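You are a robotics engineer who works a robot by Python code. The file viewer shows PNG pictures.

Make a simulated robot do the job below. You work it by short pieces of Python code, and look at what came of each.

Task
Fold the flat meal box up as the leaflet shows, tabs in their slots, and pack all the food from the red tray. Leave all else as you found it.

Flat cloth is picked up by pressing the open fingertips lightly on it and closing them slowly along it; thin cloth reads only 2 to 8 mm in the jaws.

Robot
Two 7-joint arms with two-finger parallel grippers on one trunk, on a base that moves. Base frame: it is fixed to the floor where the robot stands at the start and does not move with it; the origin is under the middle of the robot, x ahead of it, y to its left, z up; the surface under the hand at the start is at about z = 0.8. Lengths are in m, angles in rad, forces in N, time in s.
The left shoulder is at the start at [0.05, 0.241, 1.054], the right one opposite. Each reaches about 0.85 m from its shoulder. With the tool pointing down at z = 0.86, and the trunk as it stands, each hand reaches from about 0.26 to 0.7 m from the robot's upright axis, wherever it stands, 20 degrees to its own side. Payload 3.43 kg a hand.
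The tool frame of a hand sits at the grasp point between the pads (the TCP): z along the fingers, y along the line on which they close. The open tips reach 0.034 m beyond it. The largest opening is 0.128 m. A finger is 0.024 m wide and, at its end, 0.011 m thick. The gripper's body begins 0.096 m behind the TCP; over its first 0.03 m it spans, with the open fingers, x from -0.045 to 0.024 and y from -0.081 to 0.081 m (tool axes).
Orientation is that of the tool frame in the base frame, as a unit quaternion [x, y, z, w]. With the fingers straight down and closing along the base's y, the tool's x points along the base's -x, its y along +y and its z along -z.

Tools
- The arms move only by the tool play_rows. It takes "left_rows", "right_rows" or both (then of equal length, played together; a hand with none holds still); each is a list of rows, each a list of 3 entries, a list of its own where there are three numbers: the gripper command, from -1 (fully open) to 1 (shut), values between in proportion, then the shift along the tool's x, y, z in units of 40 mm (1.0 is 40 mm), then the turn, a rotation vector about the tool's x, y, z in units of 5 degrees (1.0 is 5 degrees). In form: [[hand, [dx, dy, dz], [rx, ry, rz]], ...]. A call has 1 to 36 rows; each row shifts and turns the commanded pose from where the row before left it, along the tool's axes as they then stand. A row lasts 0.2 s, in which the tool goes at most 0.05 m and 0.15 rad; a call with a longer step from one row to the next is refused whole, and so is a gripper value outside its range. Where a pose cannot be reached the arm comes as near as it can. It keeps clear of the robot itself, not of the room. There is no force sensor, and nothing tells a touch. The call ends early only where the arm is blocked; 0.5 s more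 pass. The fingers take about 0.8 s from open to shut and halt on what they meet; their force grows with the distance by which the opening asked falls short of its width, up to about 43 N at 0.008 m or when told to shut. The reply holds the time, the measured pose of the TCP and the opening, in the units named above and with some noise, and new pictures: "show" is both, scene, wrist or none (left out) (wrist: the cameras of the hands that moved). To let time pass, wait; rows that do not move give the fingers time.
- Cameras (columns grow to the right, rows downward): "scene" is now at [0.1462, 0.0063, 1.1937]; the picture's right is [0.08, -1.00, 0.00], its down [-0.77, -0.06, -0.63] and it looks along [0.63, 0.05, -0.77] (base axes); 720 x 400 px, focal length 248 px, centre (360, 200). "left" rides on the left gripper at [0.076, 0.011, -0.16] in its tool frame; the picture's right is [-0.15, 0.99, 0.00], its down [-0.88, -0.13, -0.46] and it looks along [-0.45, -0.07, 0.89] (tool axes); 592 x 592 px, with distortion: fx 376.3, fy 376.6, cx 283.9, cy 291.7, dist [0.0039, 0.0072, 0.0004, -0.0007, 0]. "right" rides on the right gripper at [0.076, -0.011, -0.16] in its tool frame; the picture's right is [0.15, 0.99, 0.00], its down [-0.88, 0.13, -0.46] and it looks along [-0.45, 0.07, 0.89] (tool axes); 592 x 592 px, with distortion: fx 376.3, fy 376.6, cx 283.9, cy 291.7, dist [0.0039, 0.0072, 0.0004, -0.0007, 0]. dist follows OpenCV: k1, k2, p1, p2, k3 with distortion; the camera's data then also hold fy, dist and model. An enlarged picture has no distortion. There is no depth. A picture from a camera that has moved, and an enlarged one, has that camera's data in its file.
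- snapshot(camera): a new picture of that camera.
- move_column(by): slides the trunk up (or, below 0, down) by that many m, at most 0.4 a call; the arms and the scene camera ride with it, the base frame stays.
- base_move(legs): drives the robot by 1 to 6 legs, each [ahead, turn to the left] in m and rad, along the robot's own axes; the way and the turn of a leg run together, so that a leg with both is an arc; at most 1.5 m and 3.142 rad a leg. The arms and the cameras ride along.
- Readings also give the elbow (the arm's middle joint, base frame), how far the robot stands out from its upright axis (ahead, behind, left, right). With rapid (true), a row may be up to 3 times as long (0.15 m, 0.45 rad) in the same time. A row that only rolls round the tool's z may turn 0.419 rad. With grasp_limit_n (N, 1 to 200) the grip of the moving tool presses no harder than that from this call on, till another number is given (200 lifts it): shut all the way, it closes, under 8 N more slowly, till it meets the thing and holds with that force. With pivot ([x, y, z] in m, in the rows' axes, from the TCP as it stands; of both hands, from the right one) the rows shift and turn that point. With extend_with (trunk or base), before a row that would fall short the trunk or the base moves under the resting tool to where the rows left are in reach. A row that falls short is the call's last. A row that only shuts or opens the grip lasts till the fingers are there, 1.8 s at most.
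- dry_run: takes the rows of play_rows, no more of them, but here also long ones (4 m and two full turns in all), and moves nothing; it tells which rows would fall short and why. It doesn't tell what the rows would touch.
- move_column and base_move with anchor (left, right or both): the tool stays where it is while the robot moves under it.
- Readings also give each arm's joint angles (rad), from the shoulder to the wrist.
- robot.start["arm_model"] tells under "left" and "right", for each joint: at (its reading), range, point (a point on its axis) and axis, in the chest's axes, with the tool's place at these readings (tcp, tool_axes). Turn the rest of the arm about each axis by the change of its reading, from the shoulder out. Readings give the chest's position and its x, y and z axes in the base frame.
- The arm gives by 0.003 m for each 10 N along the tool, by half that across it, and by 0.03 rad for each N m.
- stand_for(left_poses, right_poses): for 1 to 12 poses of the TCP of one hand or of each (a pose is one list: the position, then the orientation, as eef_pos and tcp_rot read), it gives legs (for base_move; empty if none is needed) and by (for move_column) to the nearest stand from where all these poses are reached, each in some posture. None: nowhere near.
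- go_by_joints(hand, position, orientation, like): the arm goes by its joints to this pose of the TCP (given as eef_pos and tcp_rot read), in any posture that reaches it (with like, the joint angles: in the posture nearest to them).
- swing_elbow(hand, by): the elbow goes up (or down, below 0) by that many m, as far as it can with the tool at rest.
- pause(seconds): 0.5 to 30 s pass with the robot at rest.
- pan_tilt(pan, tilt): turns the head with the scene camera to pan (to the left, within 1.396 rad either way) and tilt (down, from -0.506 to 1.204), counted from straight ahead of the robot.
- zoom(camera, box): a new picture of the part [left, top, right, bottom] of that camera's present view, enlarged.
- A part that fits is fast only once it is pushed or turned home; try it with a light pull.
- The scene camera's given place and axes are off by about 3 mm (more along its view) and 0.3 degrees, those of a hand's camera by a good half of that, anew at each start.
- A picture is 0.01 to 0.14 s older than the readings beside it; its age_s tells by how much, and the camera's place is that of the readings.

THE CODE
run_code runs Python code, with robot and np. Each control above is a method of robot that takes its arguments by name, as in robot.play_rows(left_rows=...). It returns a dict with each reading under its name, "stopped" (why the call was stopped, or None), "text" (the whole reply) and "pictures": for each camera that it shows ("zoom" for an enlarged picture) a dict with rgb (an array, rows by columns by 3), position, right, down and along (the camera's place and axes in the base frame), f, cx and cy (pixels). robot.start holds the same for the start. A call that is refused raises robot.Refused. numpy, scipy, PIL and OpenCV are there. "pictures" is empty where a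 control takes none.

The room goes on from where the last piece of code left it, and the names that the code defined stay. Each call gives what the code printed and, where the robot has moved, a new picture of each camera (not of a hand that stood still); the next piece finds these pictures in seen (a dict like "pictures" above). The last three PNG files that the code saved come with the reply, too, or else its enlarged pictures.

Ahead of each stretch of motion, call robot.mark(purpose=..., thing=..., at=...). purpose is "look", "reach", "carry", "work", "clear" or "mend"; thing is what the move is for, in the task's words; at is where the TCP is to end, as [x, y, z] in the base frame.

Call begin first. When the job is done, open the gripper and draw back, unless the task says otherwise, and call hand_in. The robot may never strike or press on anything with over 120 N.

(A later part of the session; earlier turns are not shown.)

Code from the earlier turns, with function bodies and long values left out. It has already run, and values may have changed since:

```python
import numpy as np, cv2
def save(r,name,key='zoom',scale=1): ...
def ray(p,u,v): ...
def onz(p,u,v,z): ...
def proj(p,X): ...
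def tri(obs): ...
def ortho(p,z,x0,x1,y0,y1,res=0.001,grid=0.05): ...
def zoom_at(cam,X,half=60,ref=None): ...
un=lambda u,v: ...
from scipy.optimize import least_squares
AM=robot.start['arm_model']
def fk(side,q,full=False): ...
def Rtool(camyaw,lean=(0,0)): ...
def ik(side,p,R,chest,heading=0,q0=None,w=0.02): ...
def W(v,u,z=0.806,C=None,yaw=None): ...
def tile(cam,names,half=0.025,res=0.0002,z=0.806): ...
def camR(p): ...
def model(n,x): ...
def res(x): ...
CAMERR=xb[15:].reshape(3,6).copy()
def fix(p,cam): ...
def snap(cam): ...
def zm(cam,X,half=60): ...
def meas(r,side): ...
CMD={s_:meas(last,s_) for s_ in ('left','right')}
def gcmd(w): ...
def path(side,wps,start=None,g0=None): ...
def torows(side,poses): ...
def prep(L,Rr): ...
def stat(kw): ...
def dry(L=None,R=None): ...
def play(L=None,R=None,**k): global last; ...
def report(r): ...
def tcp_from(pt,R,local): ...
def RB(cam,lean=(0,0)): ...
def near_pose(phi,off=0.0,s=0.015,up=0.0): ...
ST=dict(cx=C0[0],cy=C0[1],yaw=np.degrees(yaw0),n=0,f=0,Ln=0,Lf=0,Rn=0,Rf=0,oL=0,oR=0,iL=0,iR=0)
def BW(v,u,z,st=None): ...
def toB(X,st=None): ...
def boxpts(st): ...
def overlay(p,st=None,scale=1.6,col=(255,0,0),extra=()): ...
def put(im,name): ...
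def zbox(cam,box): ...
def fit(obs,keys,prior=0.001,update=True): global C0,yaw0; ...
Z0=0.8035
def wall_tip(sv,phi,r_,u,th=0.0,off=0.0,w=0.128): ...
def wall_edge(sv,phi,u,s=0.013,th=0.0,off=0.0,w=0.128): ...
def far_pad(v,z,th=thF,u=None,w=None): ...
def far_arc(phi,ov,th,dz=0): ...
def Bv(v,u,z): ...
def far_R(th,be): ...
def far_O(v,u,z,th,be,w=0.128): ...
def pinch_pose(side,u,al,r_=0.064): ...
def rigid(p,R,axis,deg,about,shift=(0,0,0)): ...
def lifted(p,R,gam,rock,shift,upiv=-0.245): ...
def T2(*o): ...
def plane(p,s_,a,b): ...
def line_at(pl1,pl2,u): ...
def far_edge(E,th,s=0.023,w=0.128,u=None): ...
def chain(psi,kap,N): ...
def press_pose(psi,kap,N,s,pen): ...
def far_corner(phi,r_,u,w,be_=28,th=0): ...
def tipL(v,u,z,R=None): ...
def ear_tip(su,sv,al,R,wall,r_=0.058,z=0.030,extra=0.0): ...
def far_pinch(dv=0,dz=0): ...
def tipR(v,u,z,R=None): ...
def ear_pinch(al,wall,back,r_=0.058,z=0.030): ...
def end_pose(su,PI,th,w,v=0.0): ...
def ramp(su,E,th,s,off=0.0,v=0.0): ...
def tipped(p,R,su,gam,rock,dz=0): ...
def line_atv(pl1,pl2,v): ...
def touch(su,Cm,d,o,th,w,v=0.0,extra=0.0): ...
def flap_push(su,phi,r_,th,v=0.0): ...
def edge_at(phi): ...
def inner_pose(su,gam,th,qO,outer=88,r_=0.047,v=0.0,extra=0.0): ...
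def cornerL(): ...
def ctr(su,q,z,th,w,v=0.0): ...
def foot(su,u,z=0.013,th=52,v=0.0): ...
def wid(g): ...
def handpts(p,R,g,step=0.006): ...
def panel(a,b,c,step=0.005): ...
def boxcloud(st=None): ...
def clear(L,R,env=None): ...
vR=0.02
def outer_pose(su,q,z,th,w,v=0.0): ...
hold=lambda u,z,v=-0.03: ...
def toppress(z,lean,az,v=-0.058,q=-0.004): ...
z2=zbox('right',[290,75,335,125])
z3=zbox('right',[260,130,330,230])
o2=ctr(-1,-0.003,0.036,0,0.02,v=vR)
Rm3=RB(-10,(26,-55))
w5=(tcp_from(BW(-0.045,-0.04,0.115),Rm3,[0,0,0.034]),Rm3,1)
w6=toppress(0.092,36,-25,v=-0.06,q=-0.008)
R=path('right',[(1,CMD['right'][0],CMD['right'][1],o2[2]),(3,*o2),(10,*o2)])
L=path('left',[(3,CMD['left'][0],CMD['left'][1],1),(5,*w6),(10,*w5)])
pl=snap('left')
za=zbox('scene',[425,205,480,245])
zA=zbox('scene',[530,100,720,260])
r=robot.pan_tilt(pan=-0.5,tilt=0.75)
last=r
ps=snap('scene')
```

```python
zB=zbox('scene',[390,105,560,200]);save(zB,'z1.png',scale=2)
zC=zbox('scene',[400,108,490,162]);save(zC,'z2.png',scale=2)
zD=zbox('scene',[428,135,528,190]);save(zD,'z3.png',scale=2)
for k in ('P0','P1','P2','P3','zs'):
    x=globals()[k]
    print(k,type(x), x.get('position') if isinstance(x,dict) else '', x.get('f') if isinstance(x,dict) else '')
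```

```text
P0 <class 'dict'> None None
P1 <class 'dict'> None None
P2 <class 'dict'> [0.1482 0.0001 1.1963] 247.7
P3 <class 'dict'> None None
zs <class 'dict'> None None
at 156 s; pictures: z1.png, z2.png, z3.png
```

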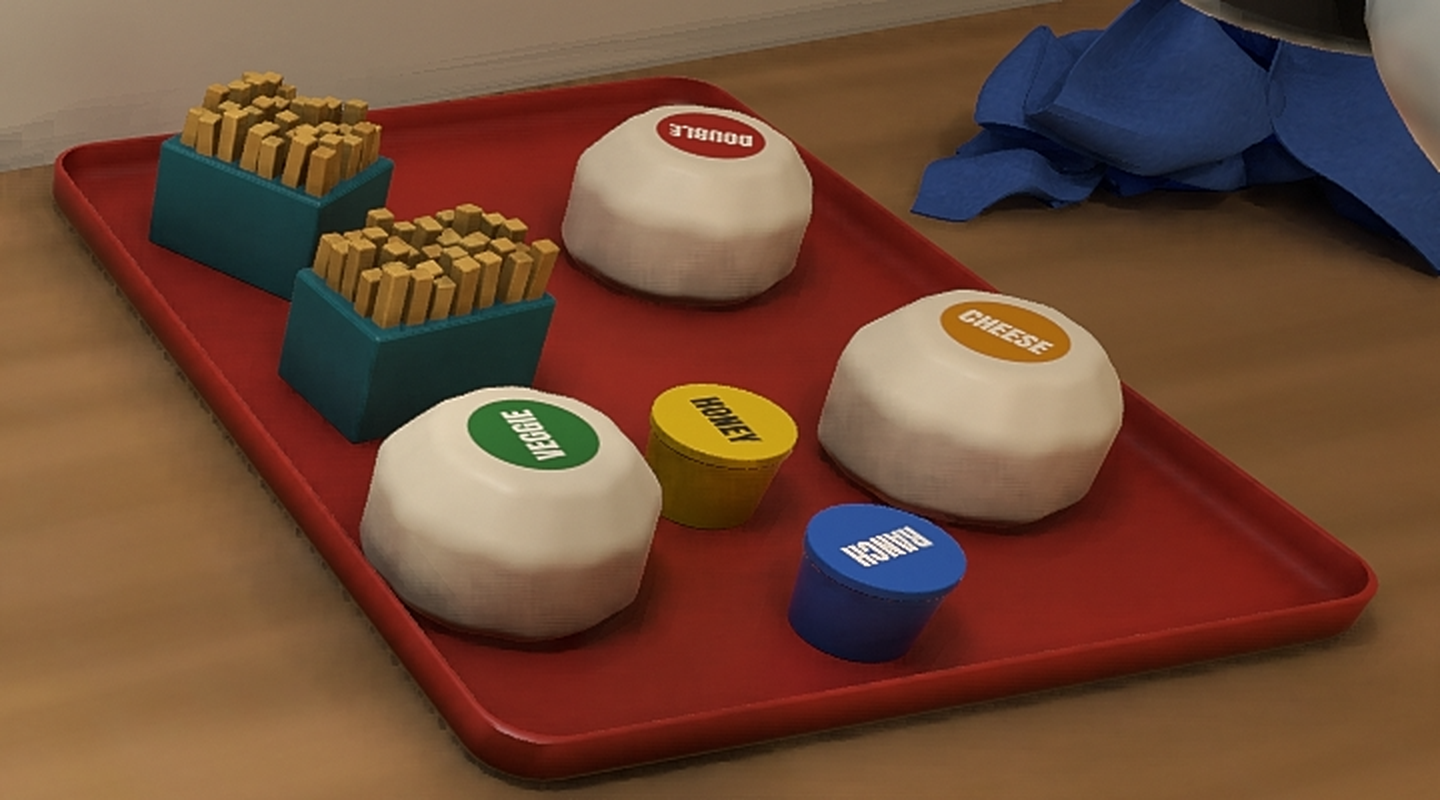

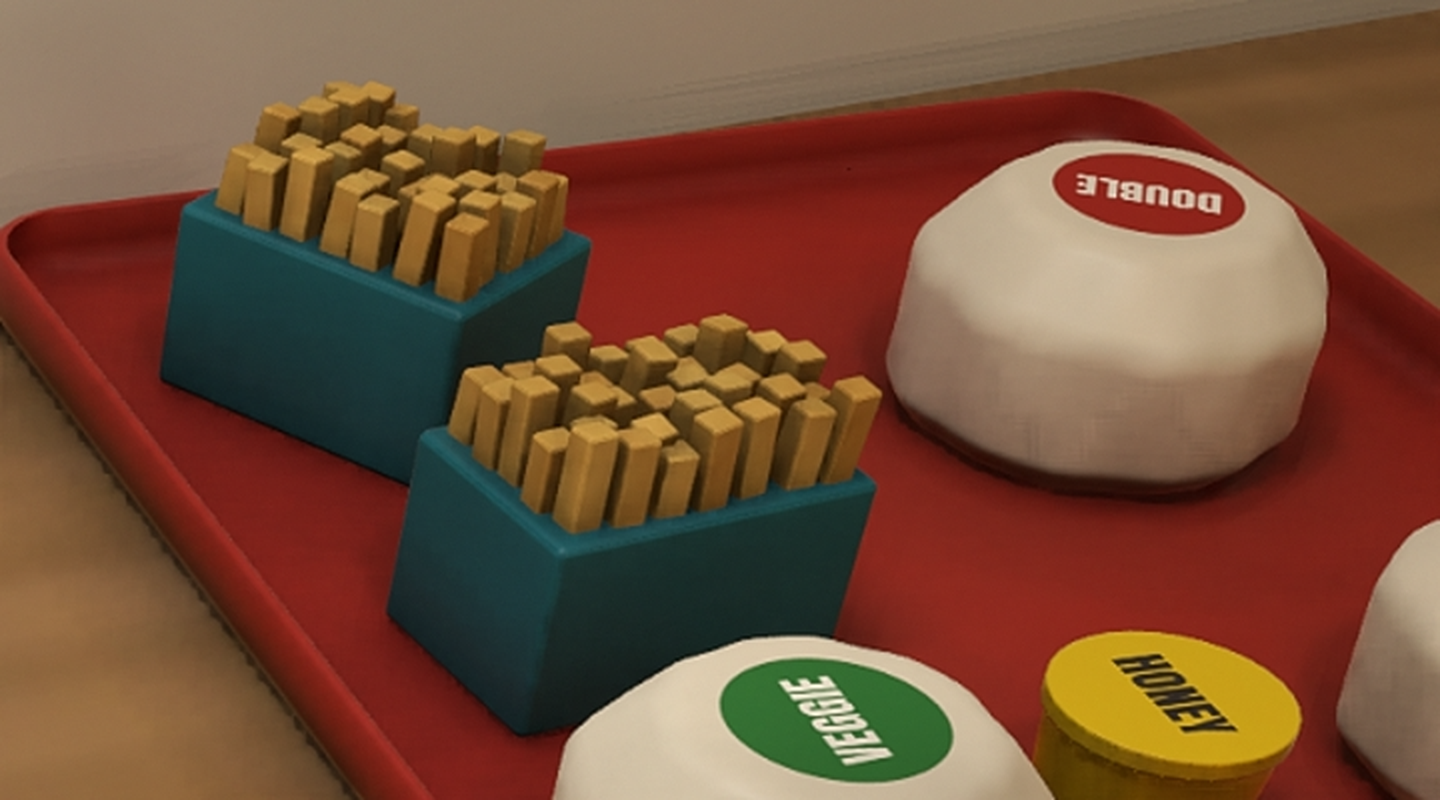

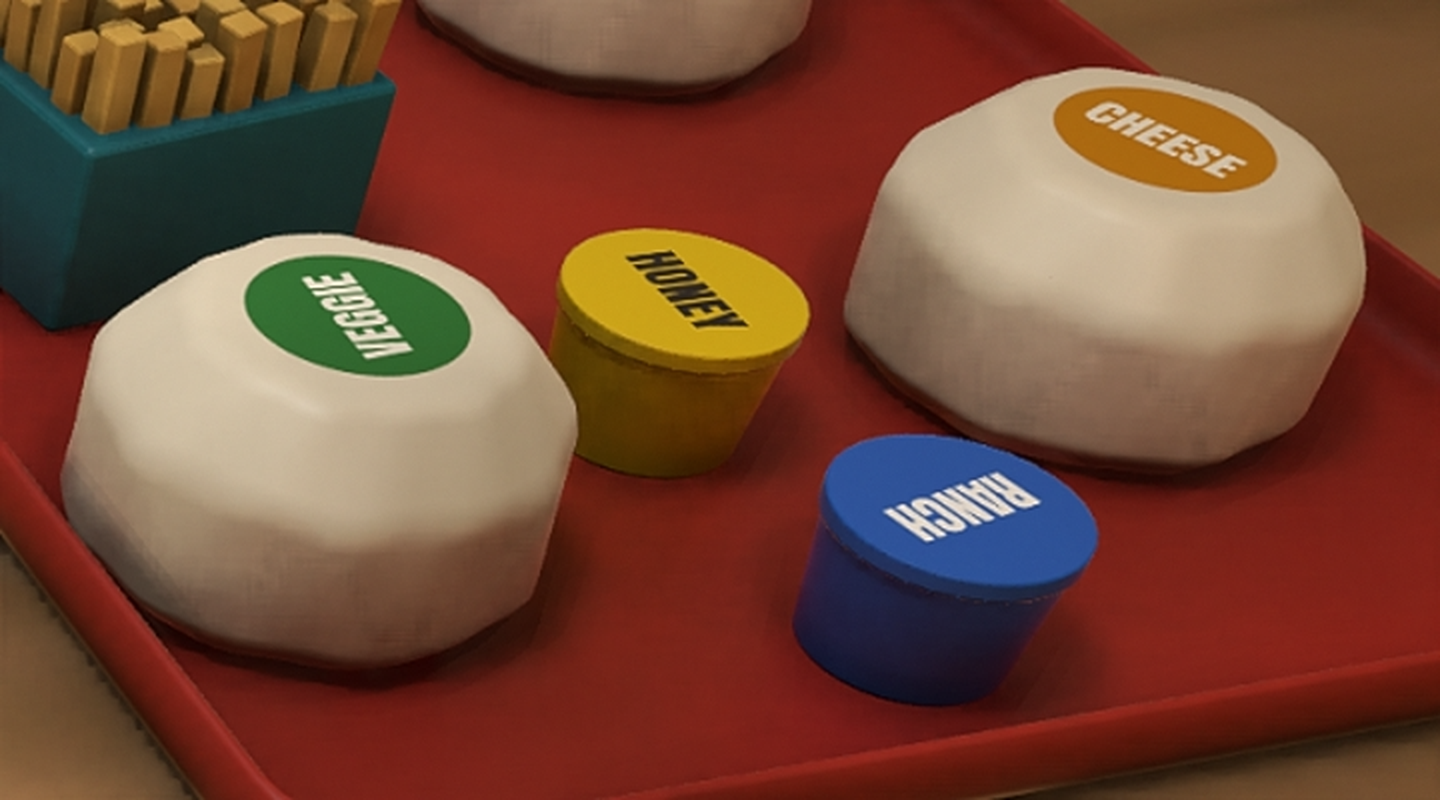

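```python
from scipy.spatial import ConvexHull
ZT=0.8045
def px(u,v,s_=2): return (np.array([u,v])+.5)/s_-.5
def projN(p,X): return np.array([proj(p,x) for x in X])
ang=np.linspace(0,2*np.pi,48,endpoint=False)
def rev(x,y,prof,z0=None): 
    z0=ZT if z0 is None else z0
    return np.vstack([np.c_[x+r_*np.cos(ang),y+r_*np.sin(ang),np.full(48,z0+h)] for r_,h in prof])
def hulld(p,X,pts):
    E=ConvexHull(projN(p,X)).equations
    return np.array([np.max(E[:,:2]@q+E[:,2]) for q in pts])
bprof=lambda R_,H:[(0.9*R_,0),(R_,0.14*H),(R_,0.6*H),(0.56*R_,H)]
FOOD={}
def fitB(n,p,lab,sil,x0):
    f=lambda x:np.r_[proj(p,np.array([x[0],x[1],ZT+x[3]]))-px(*lab),hulld(p,rev(x[0],x[1],bprof(x[2],x[3])),[px(*q) for q in sil])]
    S=least_squares(f,x0,x_scale=0.001);FOOD[n]=S.x;print(n,S.x.round(4),S.fun.round(1))
fitB('veggie',zD,(357,316),[(62,485),(578,420),(350,667),(97,335),(532,602),(130,600),(320,234)],[0.58,-0.517,0.044,0.05])
fitB('cheese',zD,(1166,139),[(844,310),(1366,275),(1170,467),(1303,420),(950,425),(1100,68),(908,142)],[0.552,-0.69,0.046,0.05])
fitB('double',zC,(1149,194),[(887,365),(1328,295),(1150,484),(1295,425),(960,440),(1085,140),(920,222)],[0.70,-0.72,0.046,0.05])
def fitC(n,p,lid,base,x0):
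    f=lambda x:np.r_[hulld(p,rev(x[0],x[1],[(x[2],x[3])]),[px(*q) for q in lid]),hulld(p,rev(x[0],x[1],[(x[2]*x[4],0)]),[px(*q) for q in base]),(x[4]-0.85)*2]
    S=least_squares(f,x0,x_scale=0.001);FOOD[n]=S.x;print(n,S.x.round(4),S.fun.round(1))
fitC('ranch',zD,[(821,490),(1098,540),(915,434),(1010,586),(880,560),(1040,468)],[(925,705),(794,625),(840,682),(990,692)],[0.502,-0.583,0.023,0.03,0.85])
fitC('honey',zD,[(557,280),(810,315),(655,228),(720,358),(610,335),(760,252)],[(660,476),(590,458),(720,464)],[0.575,-0.597,0.023,0.03,0.85])
def fbox(x):
    c,s_=np.cos(x[2]),np.sin(x[2]);return {(i,j,k):np.array([x[0]+c*i*x[3]/2-s_*j*x[4]/2,x[1]+s_*i*x[3]/2+c*j*x[4]/2,ZT+k*x[5]]) for i in(-1,1) for j in(-1,1) for k in(0,1)}
def fitF(n,p,obs,x0):
    f=lambda x:np.concatenate([proj(p,fbox(x)[k])-px(*q) for k,q in obs])
    S=least_squares(f,x0,x_scale=0.001);FOOD[n]=S.x;print(n,S.x.round(4),np.degrees(S.x[2]),S.fun.round(1))
fitF('fries1',zC,[((-1,1,1),(562,553)),((1,1,1),(420,434)),((-1,-1,1),(876,482)),((-1,1,0),(524,737)),((1,1,0),(387,610))],[0.672,-0.552,-0.2,0.045,0.07,0.045])
fitF('fries2',zC,[((-1,1,1),(462,314)),((1,1,1),(181,208)),((-1,-1,1),(592,239)),((1,1,0),(161,381))],[0.765,-0.575,0.2,0.07,0.045,0.045])
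def foodpts(n):
    x=FOOD[n]
    if n.startswith('fries'):
        B=fbox(x);return np.vstack([np.linspace(B[a],B[b],12) for a in B for b in B if a<b and sum(np.array(a)!=np.array(b))==1])
    if n in('ranch','honey'): return rev(x[0],x[1],[(x[2]*x[4],0),(x[2],x[3])])
    return rev(x[0],x[1],bprof(x[2],x[3]))
def fover(p,scale=2,names=None):
    im=cv2.resize(p['rgb'],None,fx=scale,fy=scale,interpolation=cv2.INTER_CUBIC)
    for n in (names or FOOD):
        for X in foodpts(n):
            if (X-p['position'])@p['along']<0.03: continue
            u,v=(proj(p,X)+.5)*scale-.5
            if -10<u<3000 and -10<v<3000: cv2.circle(im,(int(u),int(v)),1,(0,255,0),-1)
    return im
put(fover(zB),'z1.png');put(fover(zA),'z2.png')
print('tray rim',[onz(zB,*px(*q),0.817).round(3) for q in[(500,737),(1374,580),(700,80),(60,160)]])
```

```text
veggie [ 0.5749 -0.5067  0.0437  0.0489] [ 1.  -1.5 -1.1 -1.1 -1.   0.1  1.8  0.3  2.3]
cheese [ 0.5454 -0.682   0.0431  0.0495] [-1.5 -1.5  1.  -1.7 -1.9  1.6  0.2  1.9 -0.5]
double [ 0.6948 -0.7126  0.0438  0.0472] [-1.4 -0.9  0.9 -2.2 -0.1  1.4 -1.3  1.5  0.2]
ranch [ 0.4982 -0.5784  0.0226  0.0298  0.7735] [-0.6 -0.4  0.3 -1.3  2.3  0.7 -0.4 -0.5  0.3  0.6 -0.2]
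honey [ 0.5714 -0.5921  0.0228  0.0288  0.8279] [-0.3 -0.5 -0.7 -0.6  1.3  1.4  0.5 -0.5 -0.  -0. ]
fries1 [ 0.6699 -0.5522 -0.1264  0.049   0.0708  0.0401] -7.240939473623812 [ 1.   0.4  0.3 -0.4  0.   0.2 -0.9 -0.8 -0.5  0.5]
fries2 [ 0.7722 -0.5717  0.2857  0.0706  0.0489  0.0409] 16.37087725842233 [ 0.1  0.9  1.1 -0.4 -0.3 -0.5 -1.  -0.1]
tray rim [array([ 0.503, -0.436,  0.817]), array([ 0.428, -0.72 ,  0.817]), array([ 0.781, -0.816,  0.817]), array([ 0.853, -0.533,  0.817])]
at 156 s; pictures: z1.png, z2.png
```

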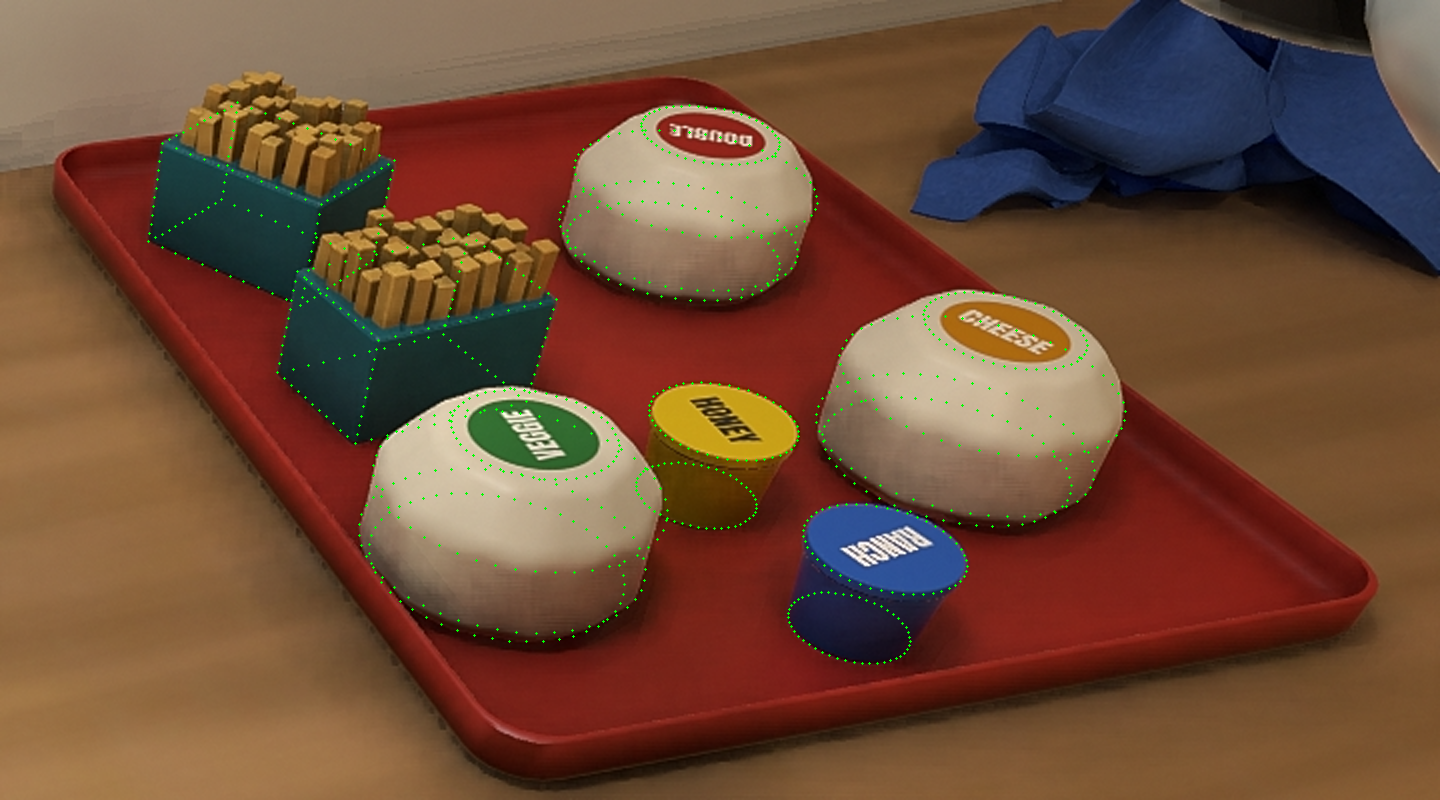

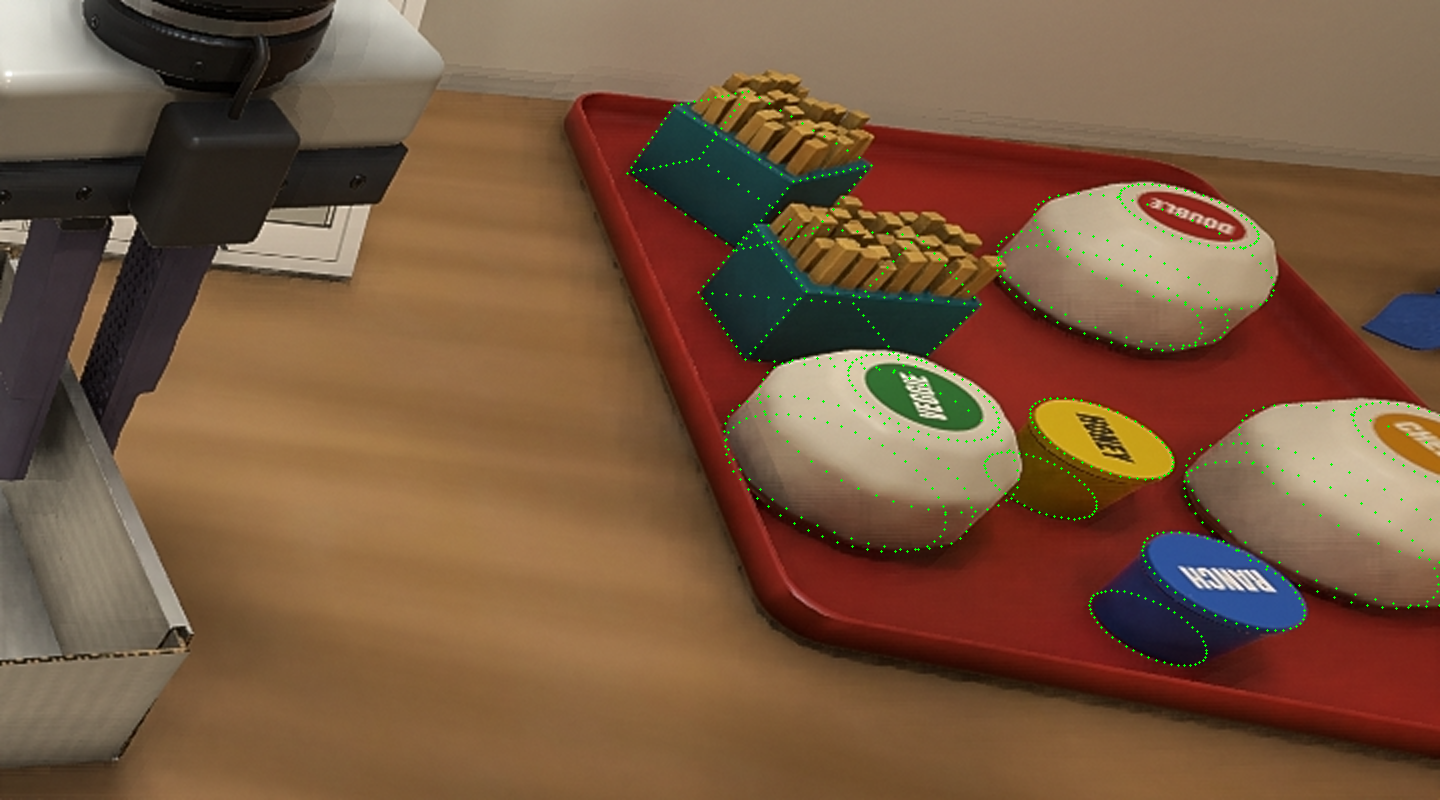

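```python
from scipy.optimize import minimize
KIND={'veggie':'b','cheese':'b','double':'b','ranch':'c','honey':'c','fries1':'f','fries2':'f'}
RAD={'b':0.0445,'c':0.023};FW,FL=0.050,0.072
def rect(c,psi,a0,a1,b0,b1,n=5):
    e=np.array([np.cos(psi),np.sin(psi)]);m=np.array([-e[1],e[0]]);A=np.linspace(a0,a1,n);B=np.linspace(b0,b1,n)
    P=np.vstack([np.c_[A,np.full(n,b0)],np.c_[A,np.full(n,b1)],np.c_[np.full(n,a0),B],np.c_[np.full(n,a1),B]]);return c+P[:,:1]*e+P[:,1:]*m
# psi = camera / lean direction in the box frame; fingers close across it
def outline(k,c,psi): return rect(c,psi,-FL/2,FL/2,-FW/2,FW/2,7) if k=='f' else c+RAD[k]*np.c_[np.cos(ang),np.sin(ang)]
def sdf(k,c,psi,P):
    if k!='f': return np.linalg.norm(P-c,axis=1)-RAD[k]
    e=np.array([np.cos(psi),np.sin(psi)]);Q=np.abs(np.c_[(P-c)@e,(P-c)@[-e[1],e[0]]])-[FL/2,FW/2]
    return np.linalg.norm(np.maximum(Q,0),axis=1)+np.minimum(Q.max(1),0)
def fing(k,c,psi,back,th):
    h=(FW/2 if k=='f' else RAD[k])+0.004
    return np.vstack([rect(c,psi,-0.013-back,0.013,s_*h,s_*(h+th),3) for s_ in(1,-1)])
TILT={'double':28,'fries2':30}
def gaps(order,X):
    o=[]
    for i,n in enumerate(order):
        k=KIND[n];c=X[i,:2];psi=X[i,2];tt=np.tan(np.radians(TILT.get(n,0)))
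        O=outline(k,c,psi);Fw=fing(k,c,psi,0.06*tt,0.018);Fi=fing(k,c,psi,0.035*tt,0.015)
        wall=lambda P:np.minimum(0.094-np.abs(P[:,0]),0.149-np.abs(P[:,1])).min()
        o+=[wall(O),wall(Fw)]
        for j in range(i): o+=[sdf(KIND[order[j]],X[j,:2],X[j,2],O).min(),sdf(KIND[order[j]],X[j,:2],X[j,2],Fi).min()]
    return np.array(o)
def solve(order,X0,lim):
    n=len(order);sc=np.array([0.01,0.01,0.2]);x0=np.r_[(X0/sc).ravel(),0]
    bnds=[b for i in range(n) for b in((None,None),(None,None),tuple(np.radians(lim[i])/0.2))]+[(None,None)]
    S=minimize(lambda x:-x[-1],x0,method='SLSQP',bounds=bnds,constraints={'type':'ineq','fun':lambda x:gaps(order,x[:-1].reshape(n,3)*sc)*100-x[-1]},options={'maxiter':60})
    X=S.x[:-1].reshape(n,3)*sc;return X,gaps(order,X).min()
import time;t_=time.time()
rd=np.radians
cands={
'row':(['veggie','cheese','double','fries1','fries2','ranch','honey'],[(0.03,0,80),(0.035,0.094,-45),(0.035,-0.094,45),(-0.052,0.10,0),(-0.05,0.025,0),(-0.055,-0.04,0),(-0.055,-0.10,0)]),
'zig':(['veggie','cheese','double','fries1','fries2','ranch','honey'],[(-0.035,0.09,45),(-0.035,-0.09,-45),(0.04,0.0,0),(0.052,0.10,80),(0.052,-0.10,80),(-0.05,0.023,90),(-0.05,-0.023,90)]),
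'zig2':(['ranch','honey','veggie','cheese','double','fries1','fries2'],[(-0.06,0.025,0),(-0.055,-0.025,90),(-0.035,0.095,45),(-0.035,-0.095,-45),(0.04,0.0,0),(0.052,0.10,80),(0.052,-0.10,80)]),
'zig3':(['veggie','cheese','double','fries1','fries2','ranch','honey'],[(0.035,0.09,-45),(0.035,-0.09,45),(-0.035,0.0,60),(-0.052,0.10,80),(-0.052,-0.10,0),(0.05,0.023,90),(0.05,-0.023,90)]),
}
RES={}
for k,(order,X0) in cands.items():
    X0=np.array(X0,float);X0[:,2]=rd(X0[:,2])
    X,g_=solve(order,X0,[(-30,100) if n in TILT else(-100,100) for n in order]);RES[k]=(order,X,g_)
    print(k,round(g_,4),round(time.time()-t_,1));print([(n,round(x[0],3),round(x[1],3),round(np.degrees(x[2]))) for n,x in zip(order,X.tolist())])
```

```text
row -0.0021 7.6
[('veggie', 0.03, 0.011, 90), ('cheese', 0.035, 0.098, -50), ('double', 0.032, -0.077, 57), ('fries1', -0.052, 0.1, 0), ('fries2', -0.049, 0.024, 0), ('ranch', -0.055, -0.041, 0), ('honey', -0.055, -0.104, 0)]
zig 0.0001 17.5
[('veggie', -0.041, 0.09, 41), ('cheese', -0.04, -0.09, -41), ('double', 0.04, -0.0, 0), ('fries1', 0.045, 0.11, 99), ('fries2', 0.047, -0.092, 90), ('ranch', -0.049, 0.023, 90), ('honey', -0.049, -0.023, 90)]
zig2 0.0017 27.3
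[('ranch', -0.069, 0.021, 0), ('honey', -0.041, -0.017, 89), ('veggie', -0.043, 0.086, 35), ('cheese', -0.043, -0.086, -35), ('double', 0.04, 0.0, 0), ('fries1', 0.044, 0.108, 100), ('fries2', 0.045, -0.087, 90)]
zig3 -0.0004 38.2
[('veggie', 0.041, 0.091, -41), ('cheese', 0.033, -0.099, 53), ('double', -0.028, 0.006, 90), ('fries1', -0.047, 0.105, 88), ('fries2', -0.047, -0.102, 0), ('ranch', 0.051, 0.012, 51), ('honey', 0.049, -0.033, 91)]
at 156 s; pictures: none, as the robot has not moved
```

```python
NM=['veggie','cheese','double','ranch','honey','fries1','fries2'];KK='bbbccff';TT=np.tan(np.radians([0,0,28,0,0,0,30]))
RB_,RC_=0.0445,0.023
def rc(c,e,ha,hb,p):  # rect to point
    d=p-c;a=np.abs((d*e).sum(-1))-ha;b=np.abs(d[...,1]*e[...,0]-d[...,0]*e[...,1])-hb
    return np.hypot(np.maximum(a,0),np.maximum(b,0))+np.minimum(np.maximum(a,b),0)
def rr(c1,e1,a1,b1,c2,e2,a2,b2):
    d=c2-c1;C=np.abs((e1*e2).sum(-1));S=np.abs(e1[...,0]*e2[...,1]-e1[...,1]*e2[...,0])
    da=lambda e:np.abs((d*e).sum(-1));db=lambda e:np.abs(d[...,1]*e[...,0]-d[...,0]*e[...,1])
    return np.max([da(e1)-a1-a2*C-b2*S,db(e1)-b1-a2*S-b2*C,da(e2)-a2-a1*C-b1*S,db(e2)-b2-a1*S-b1*C],0)
def rw(c,e,a,b,dv=0): return np.minimum(0.094+dv-np.abs(c[...,0])-a*np.abs(e[...,0])-b*np.abs(e[...,1]),0.149-np.abs(c[...,1])-a*np.abs(e[...,1])-b*np.abs(e[...,0]))
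def allg(X):
    C=X[:,:,:2];E=np.stack([np.cos(X[:,:,2]),np.sin(X[:,:,2])],-1);M=np.stack([-E[...,1],E[...,0]],-1);T_=X[:,:,3];G=[];lab=[]
    rad=[RB_]*3+[RC_]*2+[None]*2
    for i in range(7):
        c,e,m=C[:,i],E[:,i],M[:,i];h=(rad[i] or FW/2)+0.0025
        G.append(rw(c,e,FL/2,FW/2) if KK[i]=='f' else np.minimum(0.094-np.abs(c[:,0]),0.149-np.abs(c[:,1]))-rad[i]);lab.append((NM[i],'wall'))
        for s_ in(1,-1):
            bk=0.055*TT[i];G.append(rw(c+s_*m*(h+0.0085)-e*bk/2,e,0.012+bk/2,0.0085,0.0025));lab.append((NM[i],'finger','wall'))
        for j in range(7):
            if j==i: continue
            if j<i:
                if KK[i]!='f': g_=np.linalg.norm(c-C[:,j],axis=1)-rad[i]-rad[j]
                elif KK[j]!='f': g_=rc(c,e,FL/2,FW/2,C[:,j])-rad[j]
                else: g_=rr(c,e,FL/2,FW/2,C[:,j],E[:,j],FL/2,FW/2)
                G.append(g_);lab.append((NM[i],NM[j]))
            th=0.017 if KK[j]=='f' else 0.0115;bk=(0.045 if KK[j]=='f' else 0.015)*TT[i]
            for s_ in(1,-1):
                fc=c+s_*m*(h+th/2)-e*bk/2
                g_=rr(fc,e,0.012+bk/2,th/2,C[:,j],E[:,j],FL/2,FW/2) if KK[j]=='f' else rc(fc,e,0.012+bk/2,th/2,C[:,j])-rad[j]
                G.append(np.where(T_[:,j]<T_[:,i],g_,0.05));lab.append((NM[i],'finger',NM[j]))
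    return np.array(G).T,lab
def score(X):
    G,_=allg(X);return -0.0015*np.log(np.exp(-np.clip(G,-0.2,1)/0.0015).sum(1))-0.02*(X[:,5,3]>X[:,6,3])
LO=np.radians([-100,-100,-30,-100,-100,-100,-30]);HI=np.radians([100]*7)
rng=np.random.default_rng(0);N_=600
X=np.stack([rng.uniform(-.06,.06,(N_,7)),rng.uniform(-.11,.11,(N_,7)),rng.uniform(LO,HI,(N_,7)),rng.uniform(0,1,(N_,7))],-1);sc=score(X)
def anneal(X,sc,steps,T0,T1,s0,s1):
    for it in range(steps):
        f_=it/steps;T_=T0*(T1/T0)**f_;sg=s0*(s1/s0)**f_;n=len(X)
        msk=rng.random((n,7,1))<0.25;amp=np.exp(rng.normal(0,1,(n,1,1)))
        Y=X+msk*amp*rng.normal(0,1,X.shape)*np.array([sg,sg,sg*25,0.1])*(rng.random(X.shape)<0.6);Y[:,:,2]=np.clip(Y[:,:,2],LO,HI);Y[:,:,3]=np.clip(Y[:,:,3],0,1)
        s2=score(Y);ok=s2-sc>T_*np.log(rng.random(n));X[ok]=Y[ok];sc[ok]=s2[ok]
    return X,sc
t_=time.time();X,sc=anneal(X,sc,1500,0.003,0.0003,0.012,0.003);print(time.time()-t_,np.sort(sc)[-5:])
```

```text
35.46875262260437 [-0.0026 -0.0025 -0.0024 -0.0023 -0.0012]
at 156 s; pictures: none, as the robot has not moved
```

```python
def polish(x):
    scl=np.array([0.01,0.01,0.2]);T_=x[:,3]
    def mk(z): return np.concatenate([z.reshape(-1,7,3)*scl,np.broadcast_to(T_[None,:,None],(len(z.reshape(-1,21)),7,1))],-1)
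    def con(z): return allg(mk(z[:-1]))[0][0]*100-z[-1]
    def jac(z):
        G=allg(mk(np.vstack([z[:-1],z[:-1]+np.eye(21)*1e-4])))[0]*100;return np.c_[((G[1:]-G[0])/1e-4).T,-np.ones(G.shape[1])]
    b=[q for i in range(7) for q in((None,None),(None,None),(LO[i]/.2,HI[i]/.2))]+[(None,None)]
    S=minimize(lambda z:-z[-1],np.r_[(x[:,:3]/scl).ravel(),0],jac=lambda z:np.r_[np.zeros(21),-1],method='SLSQP',bounds=b,constraints={'type':'ineq','fun':con,'jac':jac},options={'maxiter':50})
    y=mk(S.x[:-1])[0];return y,allg(y[None])[0].min()
def show(y):
    print([(NM[i],round(float(y[i,0]),3),round(float(y[i,1]),3),round(np.degrees(y[i,2]))) for i in np.argsort(y[:,3])])
t_=time.time()
idx=np.argsort(-sc)[:150];X2=np.repeat(X[idx],2,0);X2,sc2=anneal(X2,score(X2),1200,0.0006,0.00005,0.004,0.0008)
OUT=[]
for i in np.argsort(-sc2)[:60]:
    if time.time()-t_>50: break
    y,g_=polish(X2[i])
    if y[5,3]<y[6,3]: OUT.append((g_,y))
OUT.sort(key=lambda a:-a[0])
for g_,y in OUT[:8]: print(round(g_,4));show(y)
def draw(y):
    im=np.full((220*2,330*2,3),255,np.uint8);f=lambda P:np.round(np.c_[330-P[:,1]*2000,220-P[:,0]*2000]).astype(np.int32)
    cv2.polylines(im,[f(np.array([[.094,.149],[.094,-.149],[-.094,-.149],[-.094,.149]]))],True,(0,0,0),2)
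    for k,i in enumerate(np.argsort(y[:,3])):
        c=y[i,:2];e=np.array([np.cos(y[i,2]),np.sin(y[i,2])]);m=np.array([-e[1],e[0]]);R_=lambda c,a,b:np.array([c+e*a+m*b,c+e*a-m*b,c-e*a-m*b,c-e*a+m*b])
        r_={'b':RB_,'c':RC_,'f':FW/2}[KK[i]]
        cv2.polylines(im,[f(R_(c,FL/2,FW/2) if KK[i]=='f' else c+r_*np.c_[np.cos(ang),np.sin(ang)])],True,(200,0,0),2)
        for s_ in(1,-1): cv2.polylines(im,[f(R_(c+s_*m*(r_+0.0025+0.006),0.012,0.006))],True,(0,0,255),1)
        cv2.putText(im,'%d %s'%(k+1,NM[i]),tuple(int(a) for a in f(c[None])[0]-[35,0]),0,0.5,(0,0,0),1)
    return im
put(np.vstack([np.hstack([draw(OUT[0][1]),draw(OUT[2][1])]),np.hstack([draw(OUT[4][1]),draw(OUT[7][1])])]),'z1.png')
```

```text
0.0078
[('cheese', 0.038, -0.085, -40), ('honey', 0.014, 0.118, 74), ('double', -0.042, 0.067, 1), ('fries1', -0.05, -0.097, 0), ('ranch', 0.063, 0.098, -7), ('veggie', 0.039, 0.014, -39), ('fries2', -0.044, -0.026, 90)]
0.0072
[('double', -0.042, 0.044, -5), ('ranch', -0.043, -0.118, -81), ('cheese', 0.042, -0.002, -24), ('fries1', 0.037, 0.101, -99), ('veggie', 0.029, -0.097, 57), ('honey', -0.045, 0.119, -99), ('fries2', -0.045, -0.044, 90)]
0.0068
[('honey', 0.064, -0.009, 1), ('fries1', -0.049, -0.094, 3), ('veggie', 0.043, -0.083, 36), ('double', -0.043, 0.078, 0), ('ranch', 0.046, 0.04, -33), ('cheese', -0.026, -0.016, 90), ('fries2', 0.045, 0.096, 11)]
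0.0066
[('double', 0.04, -0.003, 34), ('honey', -0.064, 0.021, -20), ('cheese', -0.036, 0.089, 46), ('fries1', -0.044, -0.048, 81), ('fries2', 0.051, 0.087, 0), ('veggie', 0.025, -0.098, 100), ('ranch', -0.046, -0.119, 83)]
0.0066
[('double', 0.043, 0.049, -28), ('fries1', -0.043, -0.096, -16), ('veggie', 0.036, -0.046, 44), ('cheese', -0.043, 0.007, -24), ('ranch', 0.047, -0.119, -90), ('honey', 0.019, 0.119, -81), ('fries2', -0.046, 0.097, 0)]
0.0064
[('honey', -0.061, 0.008, -22), ('cheese', -0.036, 0.088, 44), ('ranch', -0.028, -0.12, 77), ('fries1', -0.044, -0.056, 100), ('double', 0.043, 0.008, 35), ('veggie', 0.038, -0.087, 42), ('fries2', 0.051, 0.098, 0)]
0.0064
[('fries1', 0.048, 0.064, -10), ('cheese', -0.043, 0.046, -6), ('honey', -0.048, 0.12, -90), ('ranch', 0.048, 0.12, -90), ('double', -0.043, -0.069, -3), ('veggie', 0.043, -0.022, 34), ('fries2', 0.045, -0.098, 0)]
0.0063
[('double', -0.043, -0.005, 5), ('honey', 0.046, -0.12, 80), ('fries1', -0.044, -0.099, 69), ('cheese', -0.035, 0.09, 47), ('fries2', 0.051, 0.098, 0), ('veggie', 0.043, -0.046, -33), ('ranch', 0.065, 0.024, 0)]
at 156 s; pictures: z1.png
```

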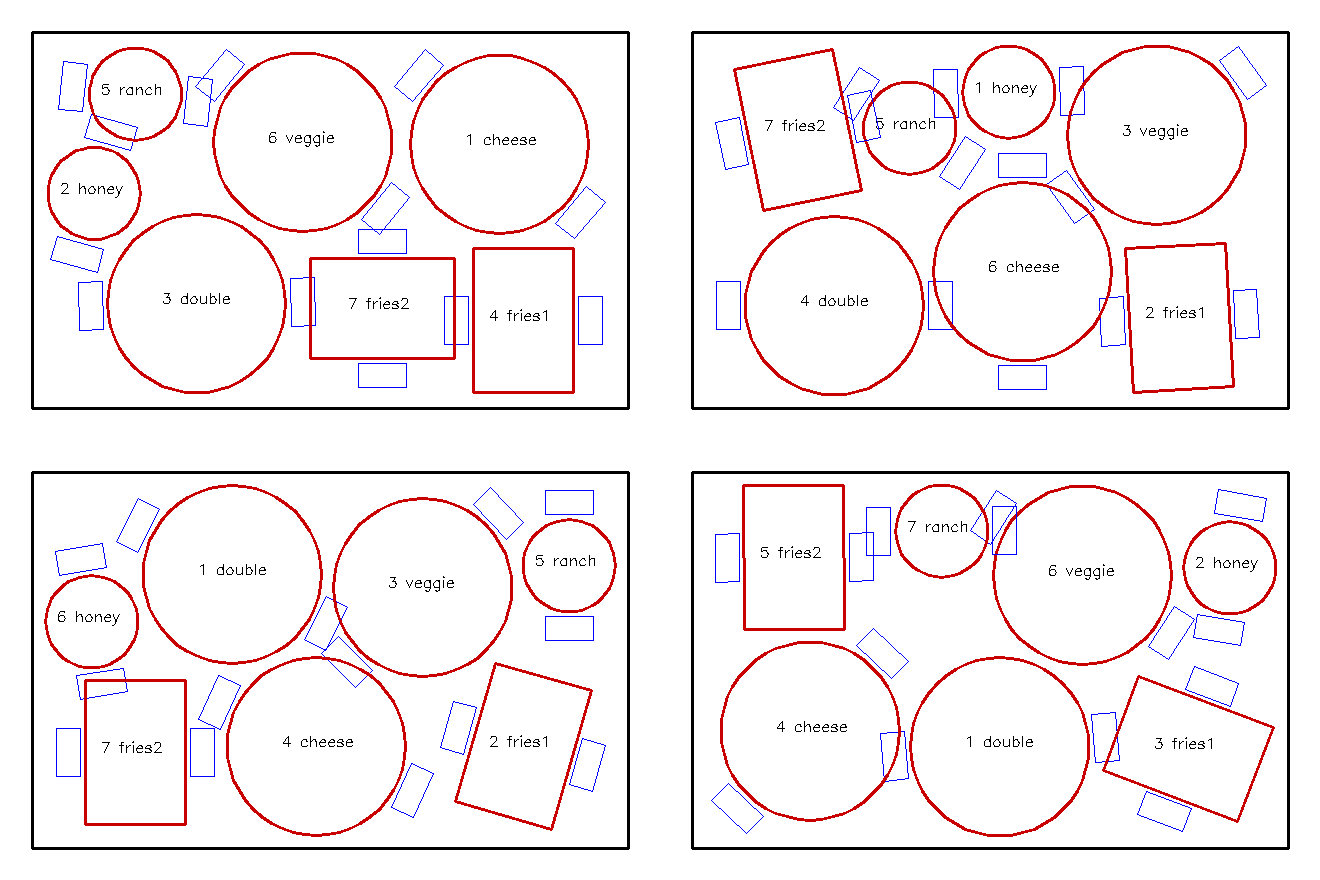

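```python
print({k:robot.start[k] for k in('left_eef_pos','left_tcp_rot','right_eef_pos','right_tcp_rot')})
y0=OUT[0][1].copy()
# order: veggie, ranch, honey, cheese, double, fries1, fries2
def lay(d): return np.array([[*d[n][:2],np.radians(d[n][2]),d[n][3]/10] for n in NM])
LA=lay({'veggie':(0.038,-0.085,-40,0),'ranch':(0.014,0.118,74,1),'honey':(0.063,0.098,-7,2),'cheese':(0.039,0.014,-39,3),'double':(-0.042,0.067,1,4),'fries1':(-0.05,-0.097,0,5),'fries2':(-0.044,-0.026,90,6)})
LB=LA.copy();LB[:,1]*=-1;LB[:,2]*=-1;LB[6,2]=np.radians(90)
for L_ in(LA,LB):
    y,g_=polish(L_);print(round(g_,4));show(y);L_[:]=y
chest2=np.array(last['chest position'])+[0.035,0,0];q0R=np.array(last['right_joint angles'])
def gpose(x,y,cam,tilt,zfloor,hg,lean=None,tipclr=None):
    """grasp of an item whose axis is at x,y; the fingers' centre line meets the axis hg above the floor"""
    R=Rtool(cam,(tilt,cam if lean is None else lean));f=R[:,2]
    corners=np.array([[a,b,0] for a in(-.012,.012) for b in(-.05,.05)])@R.T
    c=np.array([x,y,zfloor+hg]);s_=(hg+corners[:,2].min()-tipclr)/(-f[2])
    return c+f*(s_-0.034),R
PICK={'veggie':(45,0),'ranch':(0,0),'honey':(0,0),'cheese':(-20,5),'double':(-40,28),'fries1':(-97,0),'fries2':(10,33)}
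for n,(cam,tilt) in PICK.items():
    p,R=gpose(*FOOD[n][:2],cam,tilt,ZT,0.02,tipclr=0.008);q,e,mg,el=ik('right',p,R,chest2,q0=q0R)
    wr=p-0.236*R[:,2];print('pick',n,'wrist d %.3f'%np.linalg.norm(wr-chest2-[0.05,-0.241,0]),q.round(2),'err %.4f mg %.2f'%(e,mg))
for L_ in(LA,LB):
  for i,n in enumerate(NM):
    c=BW(*L_[i,:2],0);p,R=gpose(c[0],c[1],np.degrees(L_[i,2])+ST['yaw'],PICK[n][1],Z0-0.001,0.02,tipclr=0.008);q,e,mg,el=ik('right',p,R,chest2,q0=q0R)
    wr=p-0.236*R[:,2];print('put',n,'wrist',wr.round(2),'d %.3f'%np.linalg.norm(wr-chest2-[0.05,-0.241,0]),q.round(2),'err %.4f mg %.2f'%(e,mg))
print(np.array(AM['right']['range']).round(2).tolist())
```

```text
{'left_eef_pos': [0.4012, 0.1821, 0.9719], 'left_tcp_rot': [-0.001, 1.0, 0.0, 0.0], 'right_eef_pos': [0.401, -0.1826, 1.0334], 'right_tcp_rot': [-0.001, 1.0, -0.001, 0.0]}
0.0078
[('veggie', 0.038, -0.085, -40), ('ranch', 0.014, 0.118, 74), ('honey', 0.063, 0.098, -7), ('cheese', 0.039, 0.014, -39), ('double', -0.042, 0.067, 1), ('fries1', -0.05, -0.097, 0), ('fries2', -0.044, -0.026, 90)]
0.0075
[('veggie', 0.037, 0.086, 42), ('ranch', 0.01, -0.119, -75), ('honey', 0.06, -0.099, 0), ('cheese', 0.041, -0.015, 37), ('double', -0.042, -0.064, -1), ('fries1', -0.051, 0.097, 0), ('fries2', -0.045, 0.029, 90)]
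pick veggie wrist d 0.494 [ 1.69  1.25 -1.65  1.39 -1.54  1.61 -0.65] err 0.0000 mg 0.39
pick ranch wrist d 0.479 [ 1.41  1.5  -1.31  1.47 -1.59  1.66 -0.03] err 0.0000 mg 0.34
pick honey wrist d 0.542 [ 1.68  1.24 -1.64  1.09 -1.56  1.62 -0.15] err 0.0000 mg 0.39
pick cheese wrist d 0.567 [ 1.62  1.31 -1.53  0.9  -1.61  1.56 -0.07] err 0.0000 mg 0.45
pick double wrist d 0.590 [ 1.53  1.05 -1.48  0.66 -1.78  1.13  0.34] err 0.0000 mg 0.63
pick fries1 wrist d 0.598 [ 1.65  0.82 -1.67  0.55 -1.51  1.6   1.42] err 0.0000 mg 0.41
pick fries2 wrist d 0.591 [ 1.45  0.96 -1.31  0.65 -1.44  1.11 -0.56] err 0.0000 mg 0.62
put veggie wrist [ 0.57 -0.09  1.08] d 0.437 [ 1.81  0.45 -1.8   1.68 -1.37  1.42  1.83] err 0.0000 mg 0.58
put cheese wrist [0.54 0.02 1.08] d 0.467 [ 1.83  0.13 -1.81  1.53 -1.39  1.42  1.97] err 0.0000 mg 0.53
put double wrist [0.36 0.05 1.05] d 0.348 [ 1.92 -0.01 -1.81  2.06 -1.83  1.4   2.03] err 0.0000 mg 0.39
put ranch wrist [0.53 0.11 1.08] d 0.512 [ 1.76 -0.14 -1.72  1.29 -1.34  1.45  0.03] err 0.0000 mg 0.26
put honey wrist [0.58 0.1  1.08] d 0.539 [ 1.73 -0.13 -1.73  1.11 -1.35  1.48  1.28] err 0.0000 mg 0.27
put fries1 wrist [ 0.48 -0.11  1.08] d 0.349 [ 1.84  0.59 -1.79  2.06 -1.4   1.41  1.36] err 0.0000 mg 0.46
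put fries2 wrist [ 0.49 -0.18  1.04] d 0.339 [ 1.4   0.83 -1.42  2.1  -1.43  1.12 -0.43] err 0.0000 mg 0.42
put veggie wrist [0.56 0.08 1.08] d 0.511 [ 1.76 -0.06 -1.74  1.29 -1.34  1.45  0.52] err 0.0000 mg 0.34
put cheese wrist [ 0.55 -0.03  1.08] d 0.442 [ 1.78  0.31 -1.75  1.66 -1.43  1.37  0.61] err 0.0000 mg 0.64
put double wrist [ 0.36 -0.08  1.05] d 0.260 [ 1.9   0.45 -1.86  2.39 -1.95  1.42  1.94] err 0.0000 mg 0.12
put ranch wrist [ 0.54 -0.12  1.08] d 0.401 [ 1.85  0.58 -1.84  1.84 -1.37  1.41  2.45] err 0.0000 mg 0.56
put honey wrist [ 0.59 -0.1   1.08] d 0.454 [ 1.79  0.45 -1.79  1.6  -1.38  1.44  1.04] err 0.0000 mg 0.56
put fries1 wrist [0.47 0.09 1.08] d 0.450 [ 1.82 -0.04 -1.74  1.62 -1.32  1.39  1.54] err 0.0000 mg 0.37
put fries2 wrist [ 0.49 -0.12  1.04] d 0.349 [ 1.43  0.66 -1.46  2.06 -1.5   1.09 -0.28] err 0.0000 mg 0.46
[[-1.15, 2.97], [-0.4, 2.57], [-2.57, 2.57], [0.03, 2.51], [-2.86, 2.86], [-2.01, 2.01], [-3.0, 3.0]]
at 156 s; pictures: none, as the robot has not moved
```

```python
LAY={n:LB[i,:3].copy() for i,n in enumerate(NM)}
pg,Rg=gpose(*FOOD['veggie'][:2],45,0,ZT,0.02,tipclr=0.010)
pre=pg+[-0.035,0,0.085]
up=ctr(-1,-0.003,0.095,0,0.02,v=vR)
R=path('right',[(3,*up),(7,np.array([0.548,-0.29,0.965]),Rtool(20),0.2),(13,pre,Rg,gcmd(0.108))])
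L=path('left',[(5,np.array([0.44,0.11,0.985]),Rtool(0,(12,-50)),0.2),(13,np.array([0.36,0.34,1.0]),Rtool(0),-1)])
clear(L,R);print(dry(L,R))
```

```text
1 hands 0.044  L-env 0.056  R-env 0.006  zmin 0.110 0.049
2 hands 0.054  L-env 0.057  R-env 0.006  zmin 0.117 0.074
3 hands 0.079  L-env 0.061  R-env 0.021  zmin 0.126 0.095
4 hands 0.124  L-env 0.065  R-env 0.032  zmin 0.135 0.107
5 hands 0.187  L-env 0.066  R-env 0.045  zmin 0.141 0.117
6 hands 0.262  L-env 0.075  R-env 0.074  zmin 0.144 0.125
7 hands 0.335  L-env 0.082  R-env 0.104  zmin 0.147 0.127
8 hands 0.409  L-env 0.089  R-env 0.135  zmin 0.150 0.125
9 hands 0.490  L-env 0.104  R-env 0.174  zmin 0.153 0.119
10 hands 0.569  L-env 0.124  R-env 0.215  zmin 0.156 0.112
11 hands 0.636  L-env 0.143  R-env 0.252  zmin 0.158 0.104
12 hands 0.683  L-env 0.155  R-env 0.278  zmin 0.161 0.098
13 hands 0.700  L-env 0.158  R-env 0.287  zmin 0.162 0.096
left_rows 13 max step 0.041 m 0.053 rad
right_rows 13 max step 0.048 m 0.073 rad
every row is in reach
None
at 156 s; pictures: scene
```

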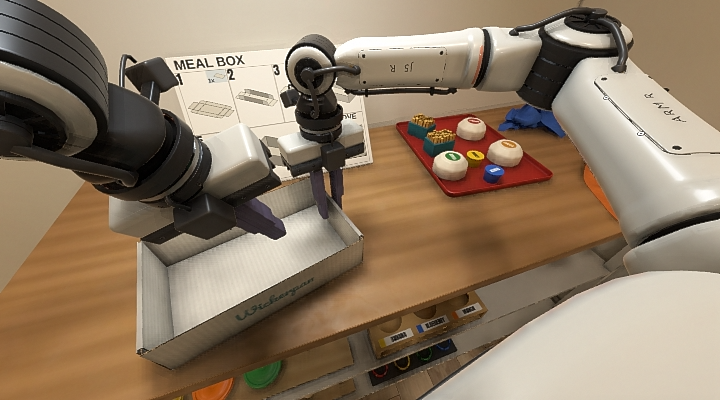

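```python
robot.mark(purpose='reach',thing='veggie burger',at=list(map(float,pg)))
r=play(L,R)
r=robot.base_move(legs=[[0.035,0]]);last=r
print(r['stopped'],r['robot x, y, heading'],r['chest position'],r['right_eef_pos'],r['left_eef_pos'])
for s_ in('left','right'): CMD[s_]=meas(r,s_)
pw1=snap('right');put(fover(pw1,scale=1.6),'r.png')
ps=snap('scene');put(overlay(zbox('scene',[100,170,400,400]),scale=2),'z1.png')
```

```text
t 159.7 stopped None chest [0.0751, 0.0009, 1.0561]
  left [0.36   0.3404 0.9991] meas-cmd mm [ 0.   0.4 -0.9] rot deg [-0.3 -0.2  0.1] w 0.1281 q [2.169, 1.403, -1.51, 2.204, -1.068, 2.009, 0.923]
  right [ 0.538  -0.506   0.9347] meas-cmd mm [-1.9  0.7  1.2] rot deg [ 0.   0.  -0.2] w 0.1085 q [1.918, 1.213, -1.679, 1.342, -1.501, 1.81, -0.651]
stopped in leg 1: the robot was blocked (the scanner: something stands in the base's way); the commanded pose is now the measured one [0.0928, 0.002, 0.002] [0.0936, 0.0001, 1.0558] [0.5547, -0.5055, 0.9338] [0.3784, 0.3397, 0.9992]
at 162 s; pictures: scene, right, left, r.png, z1.png
```

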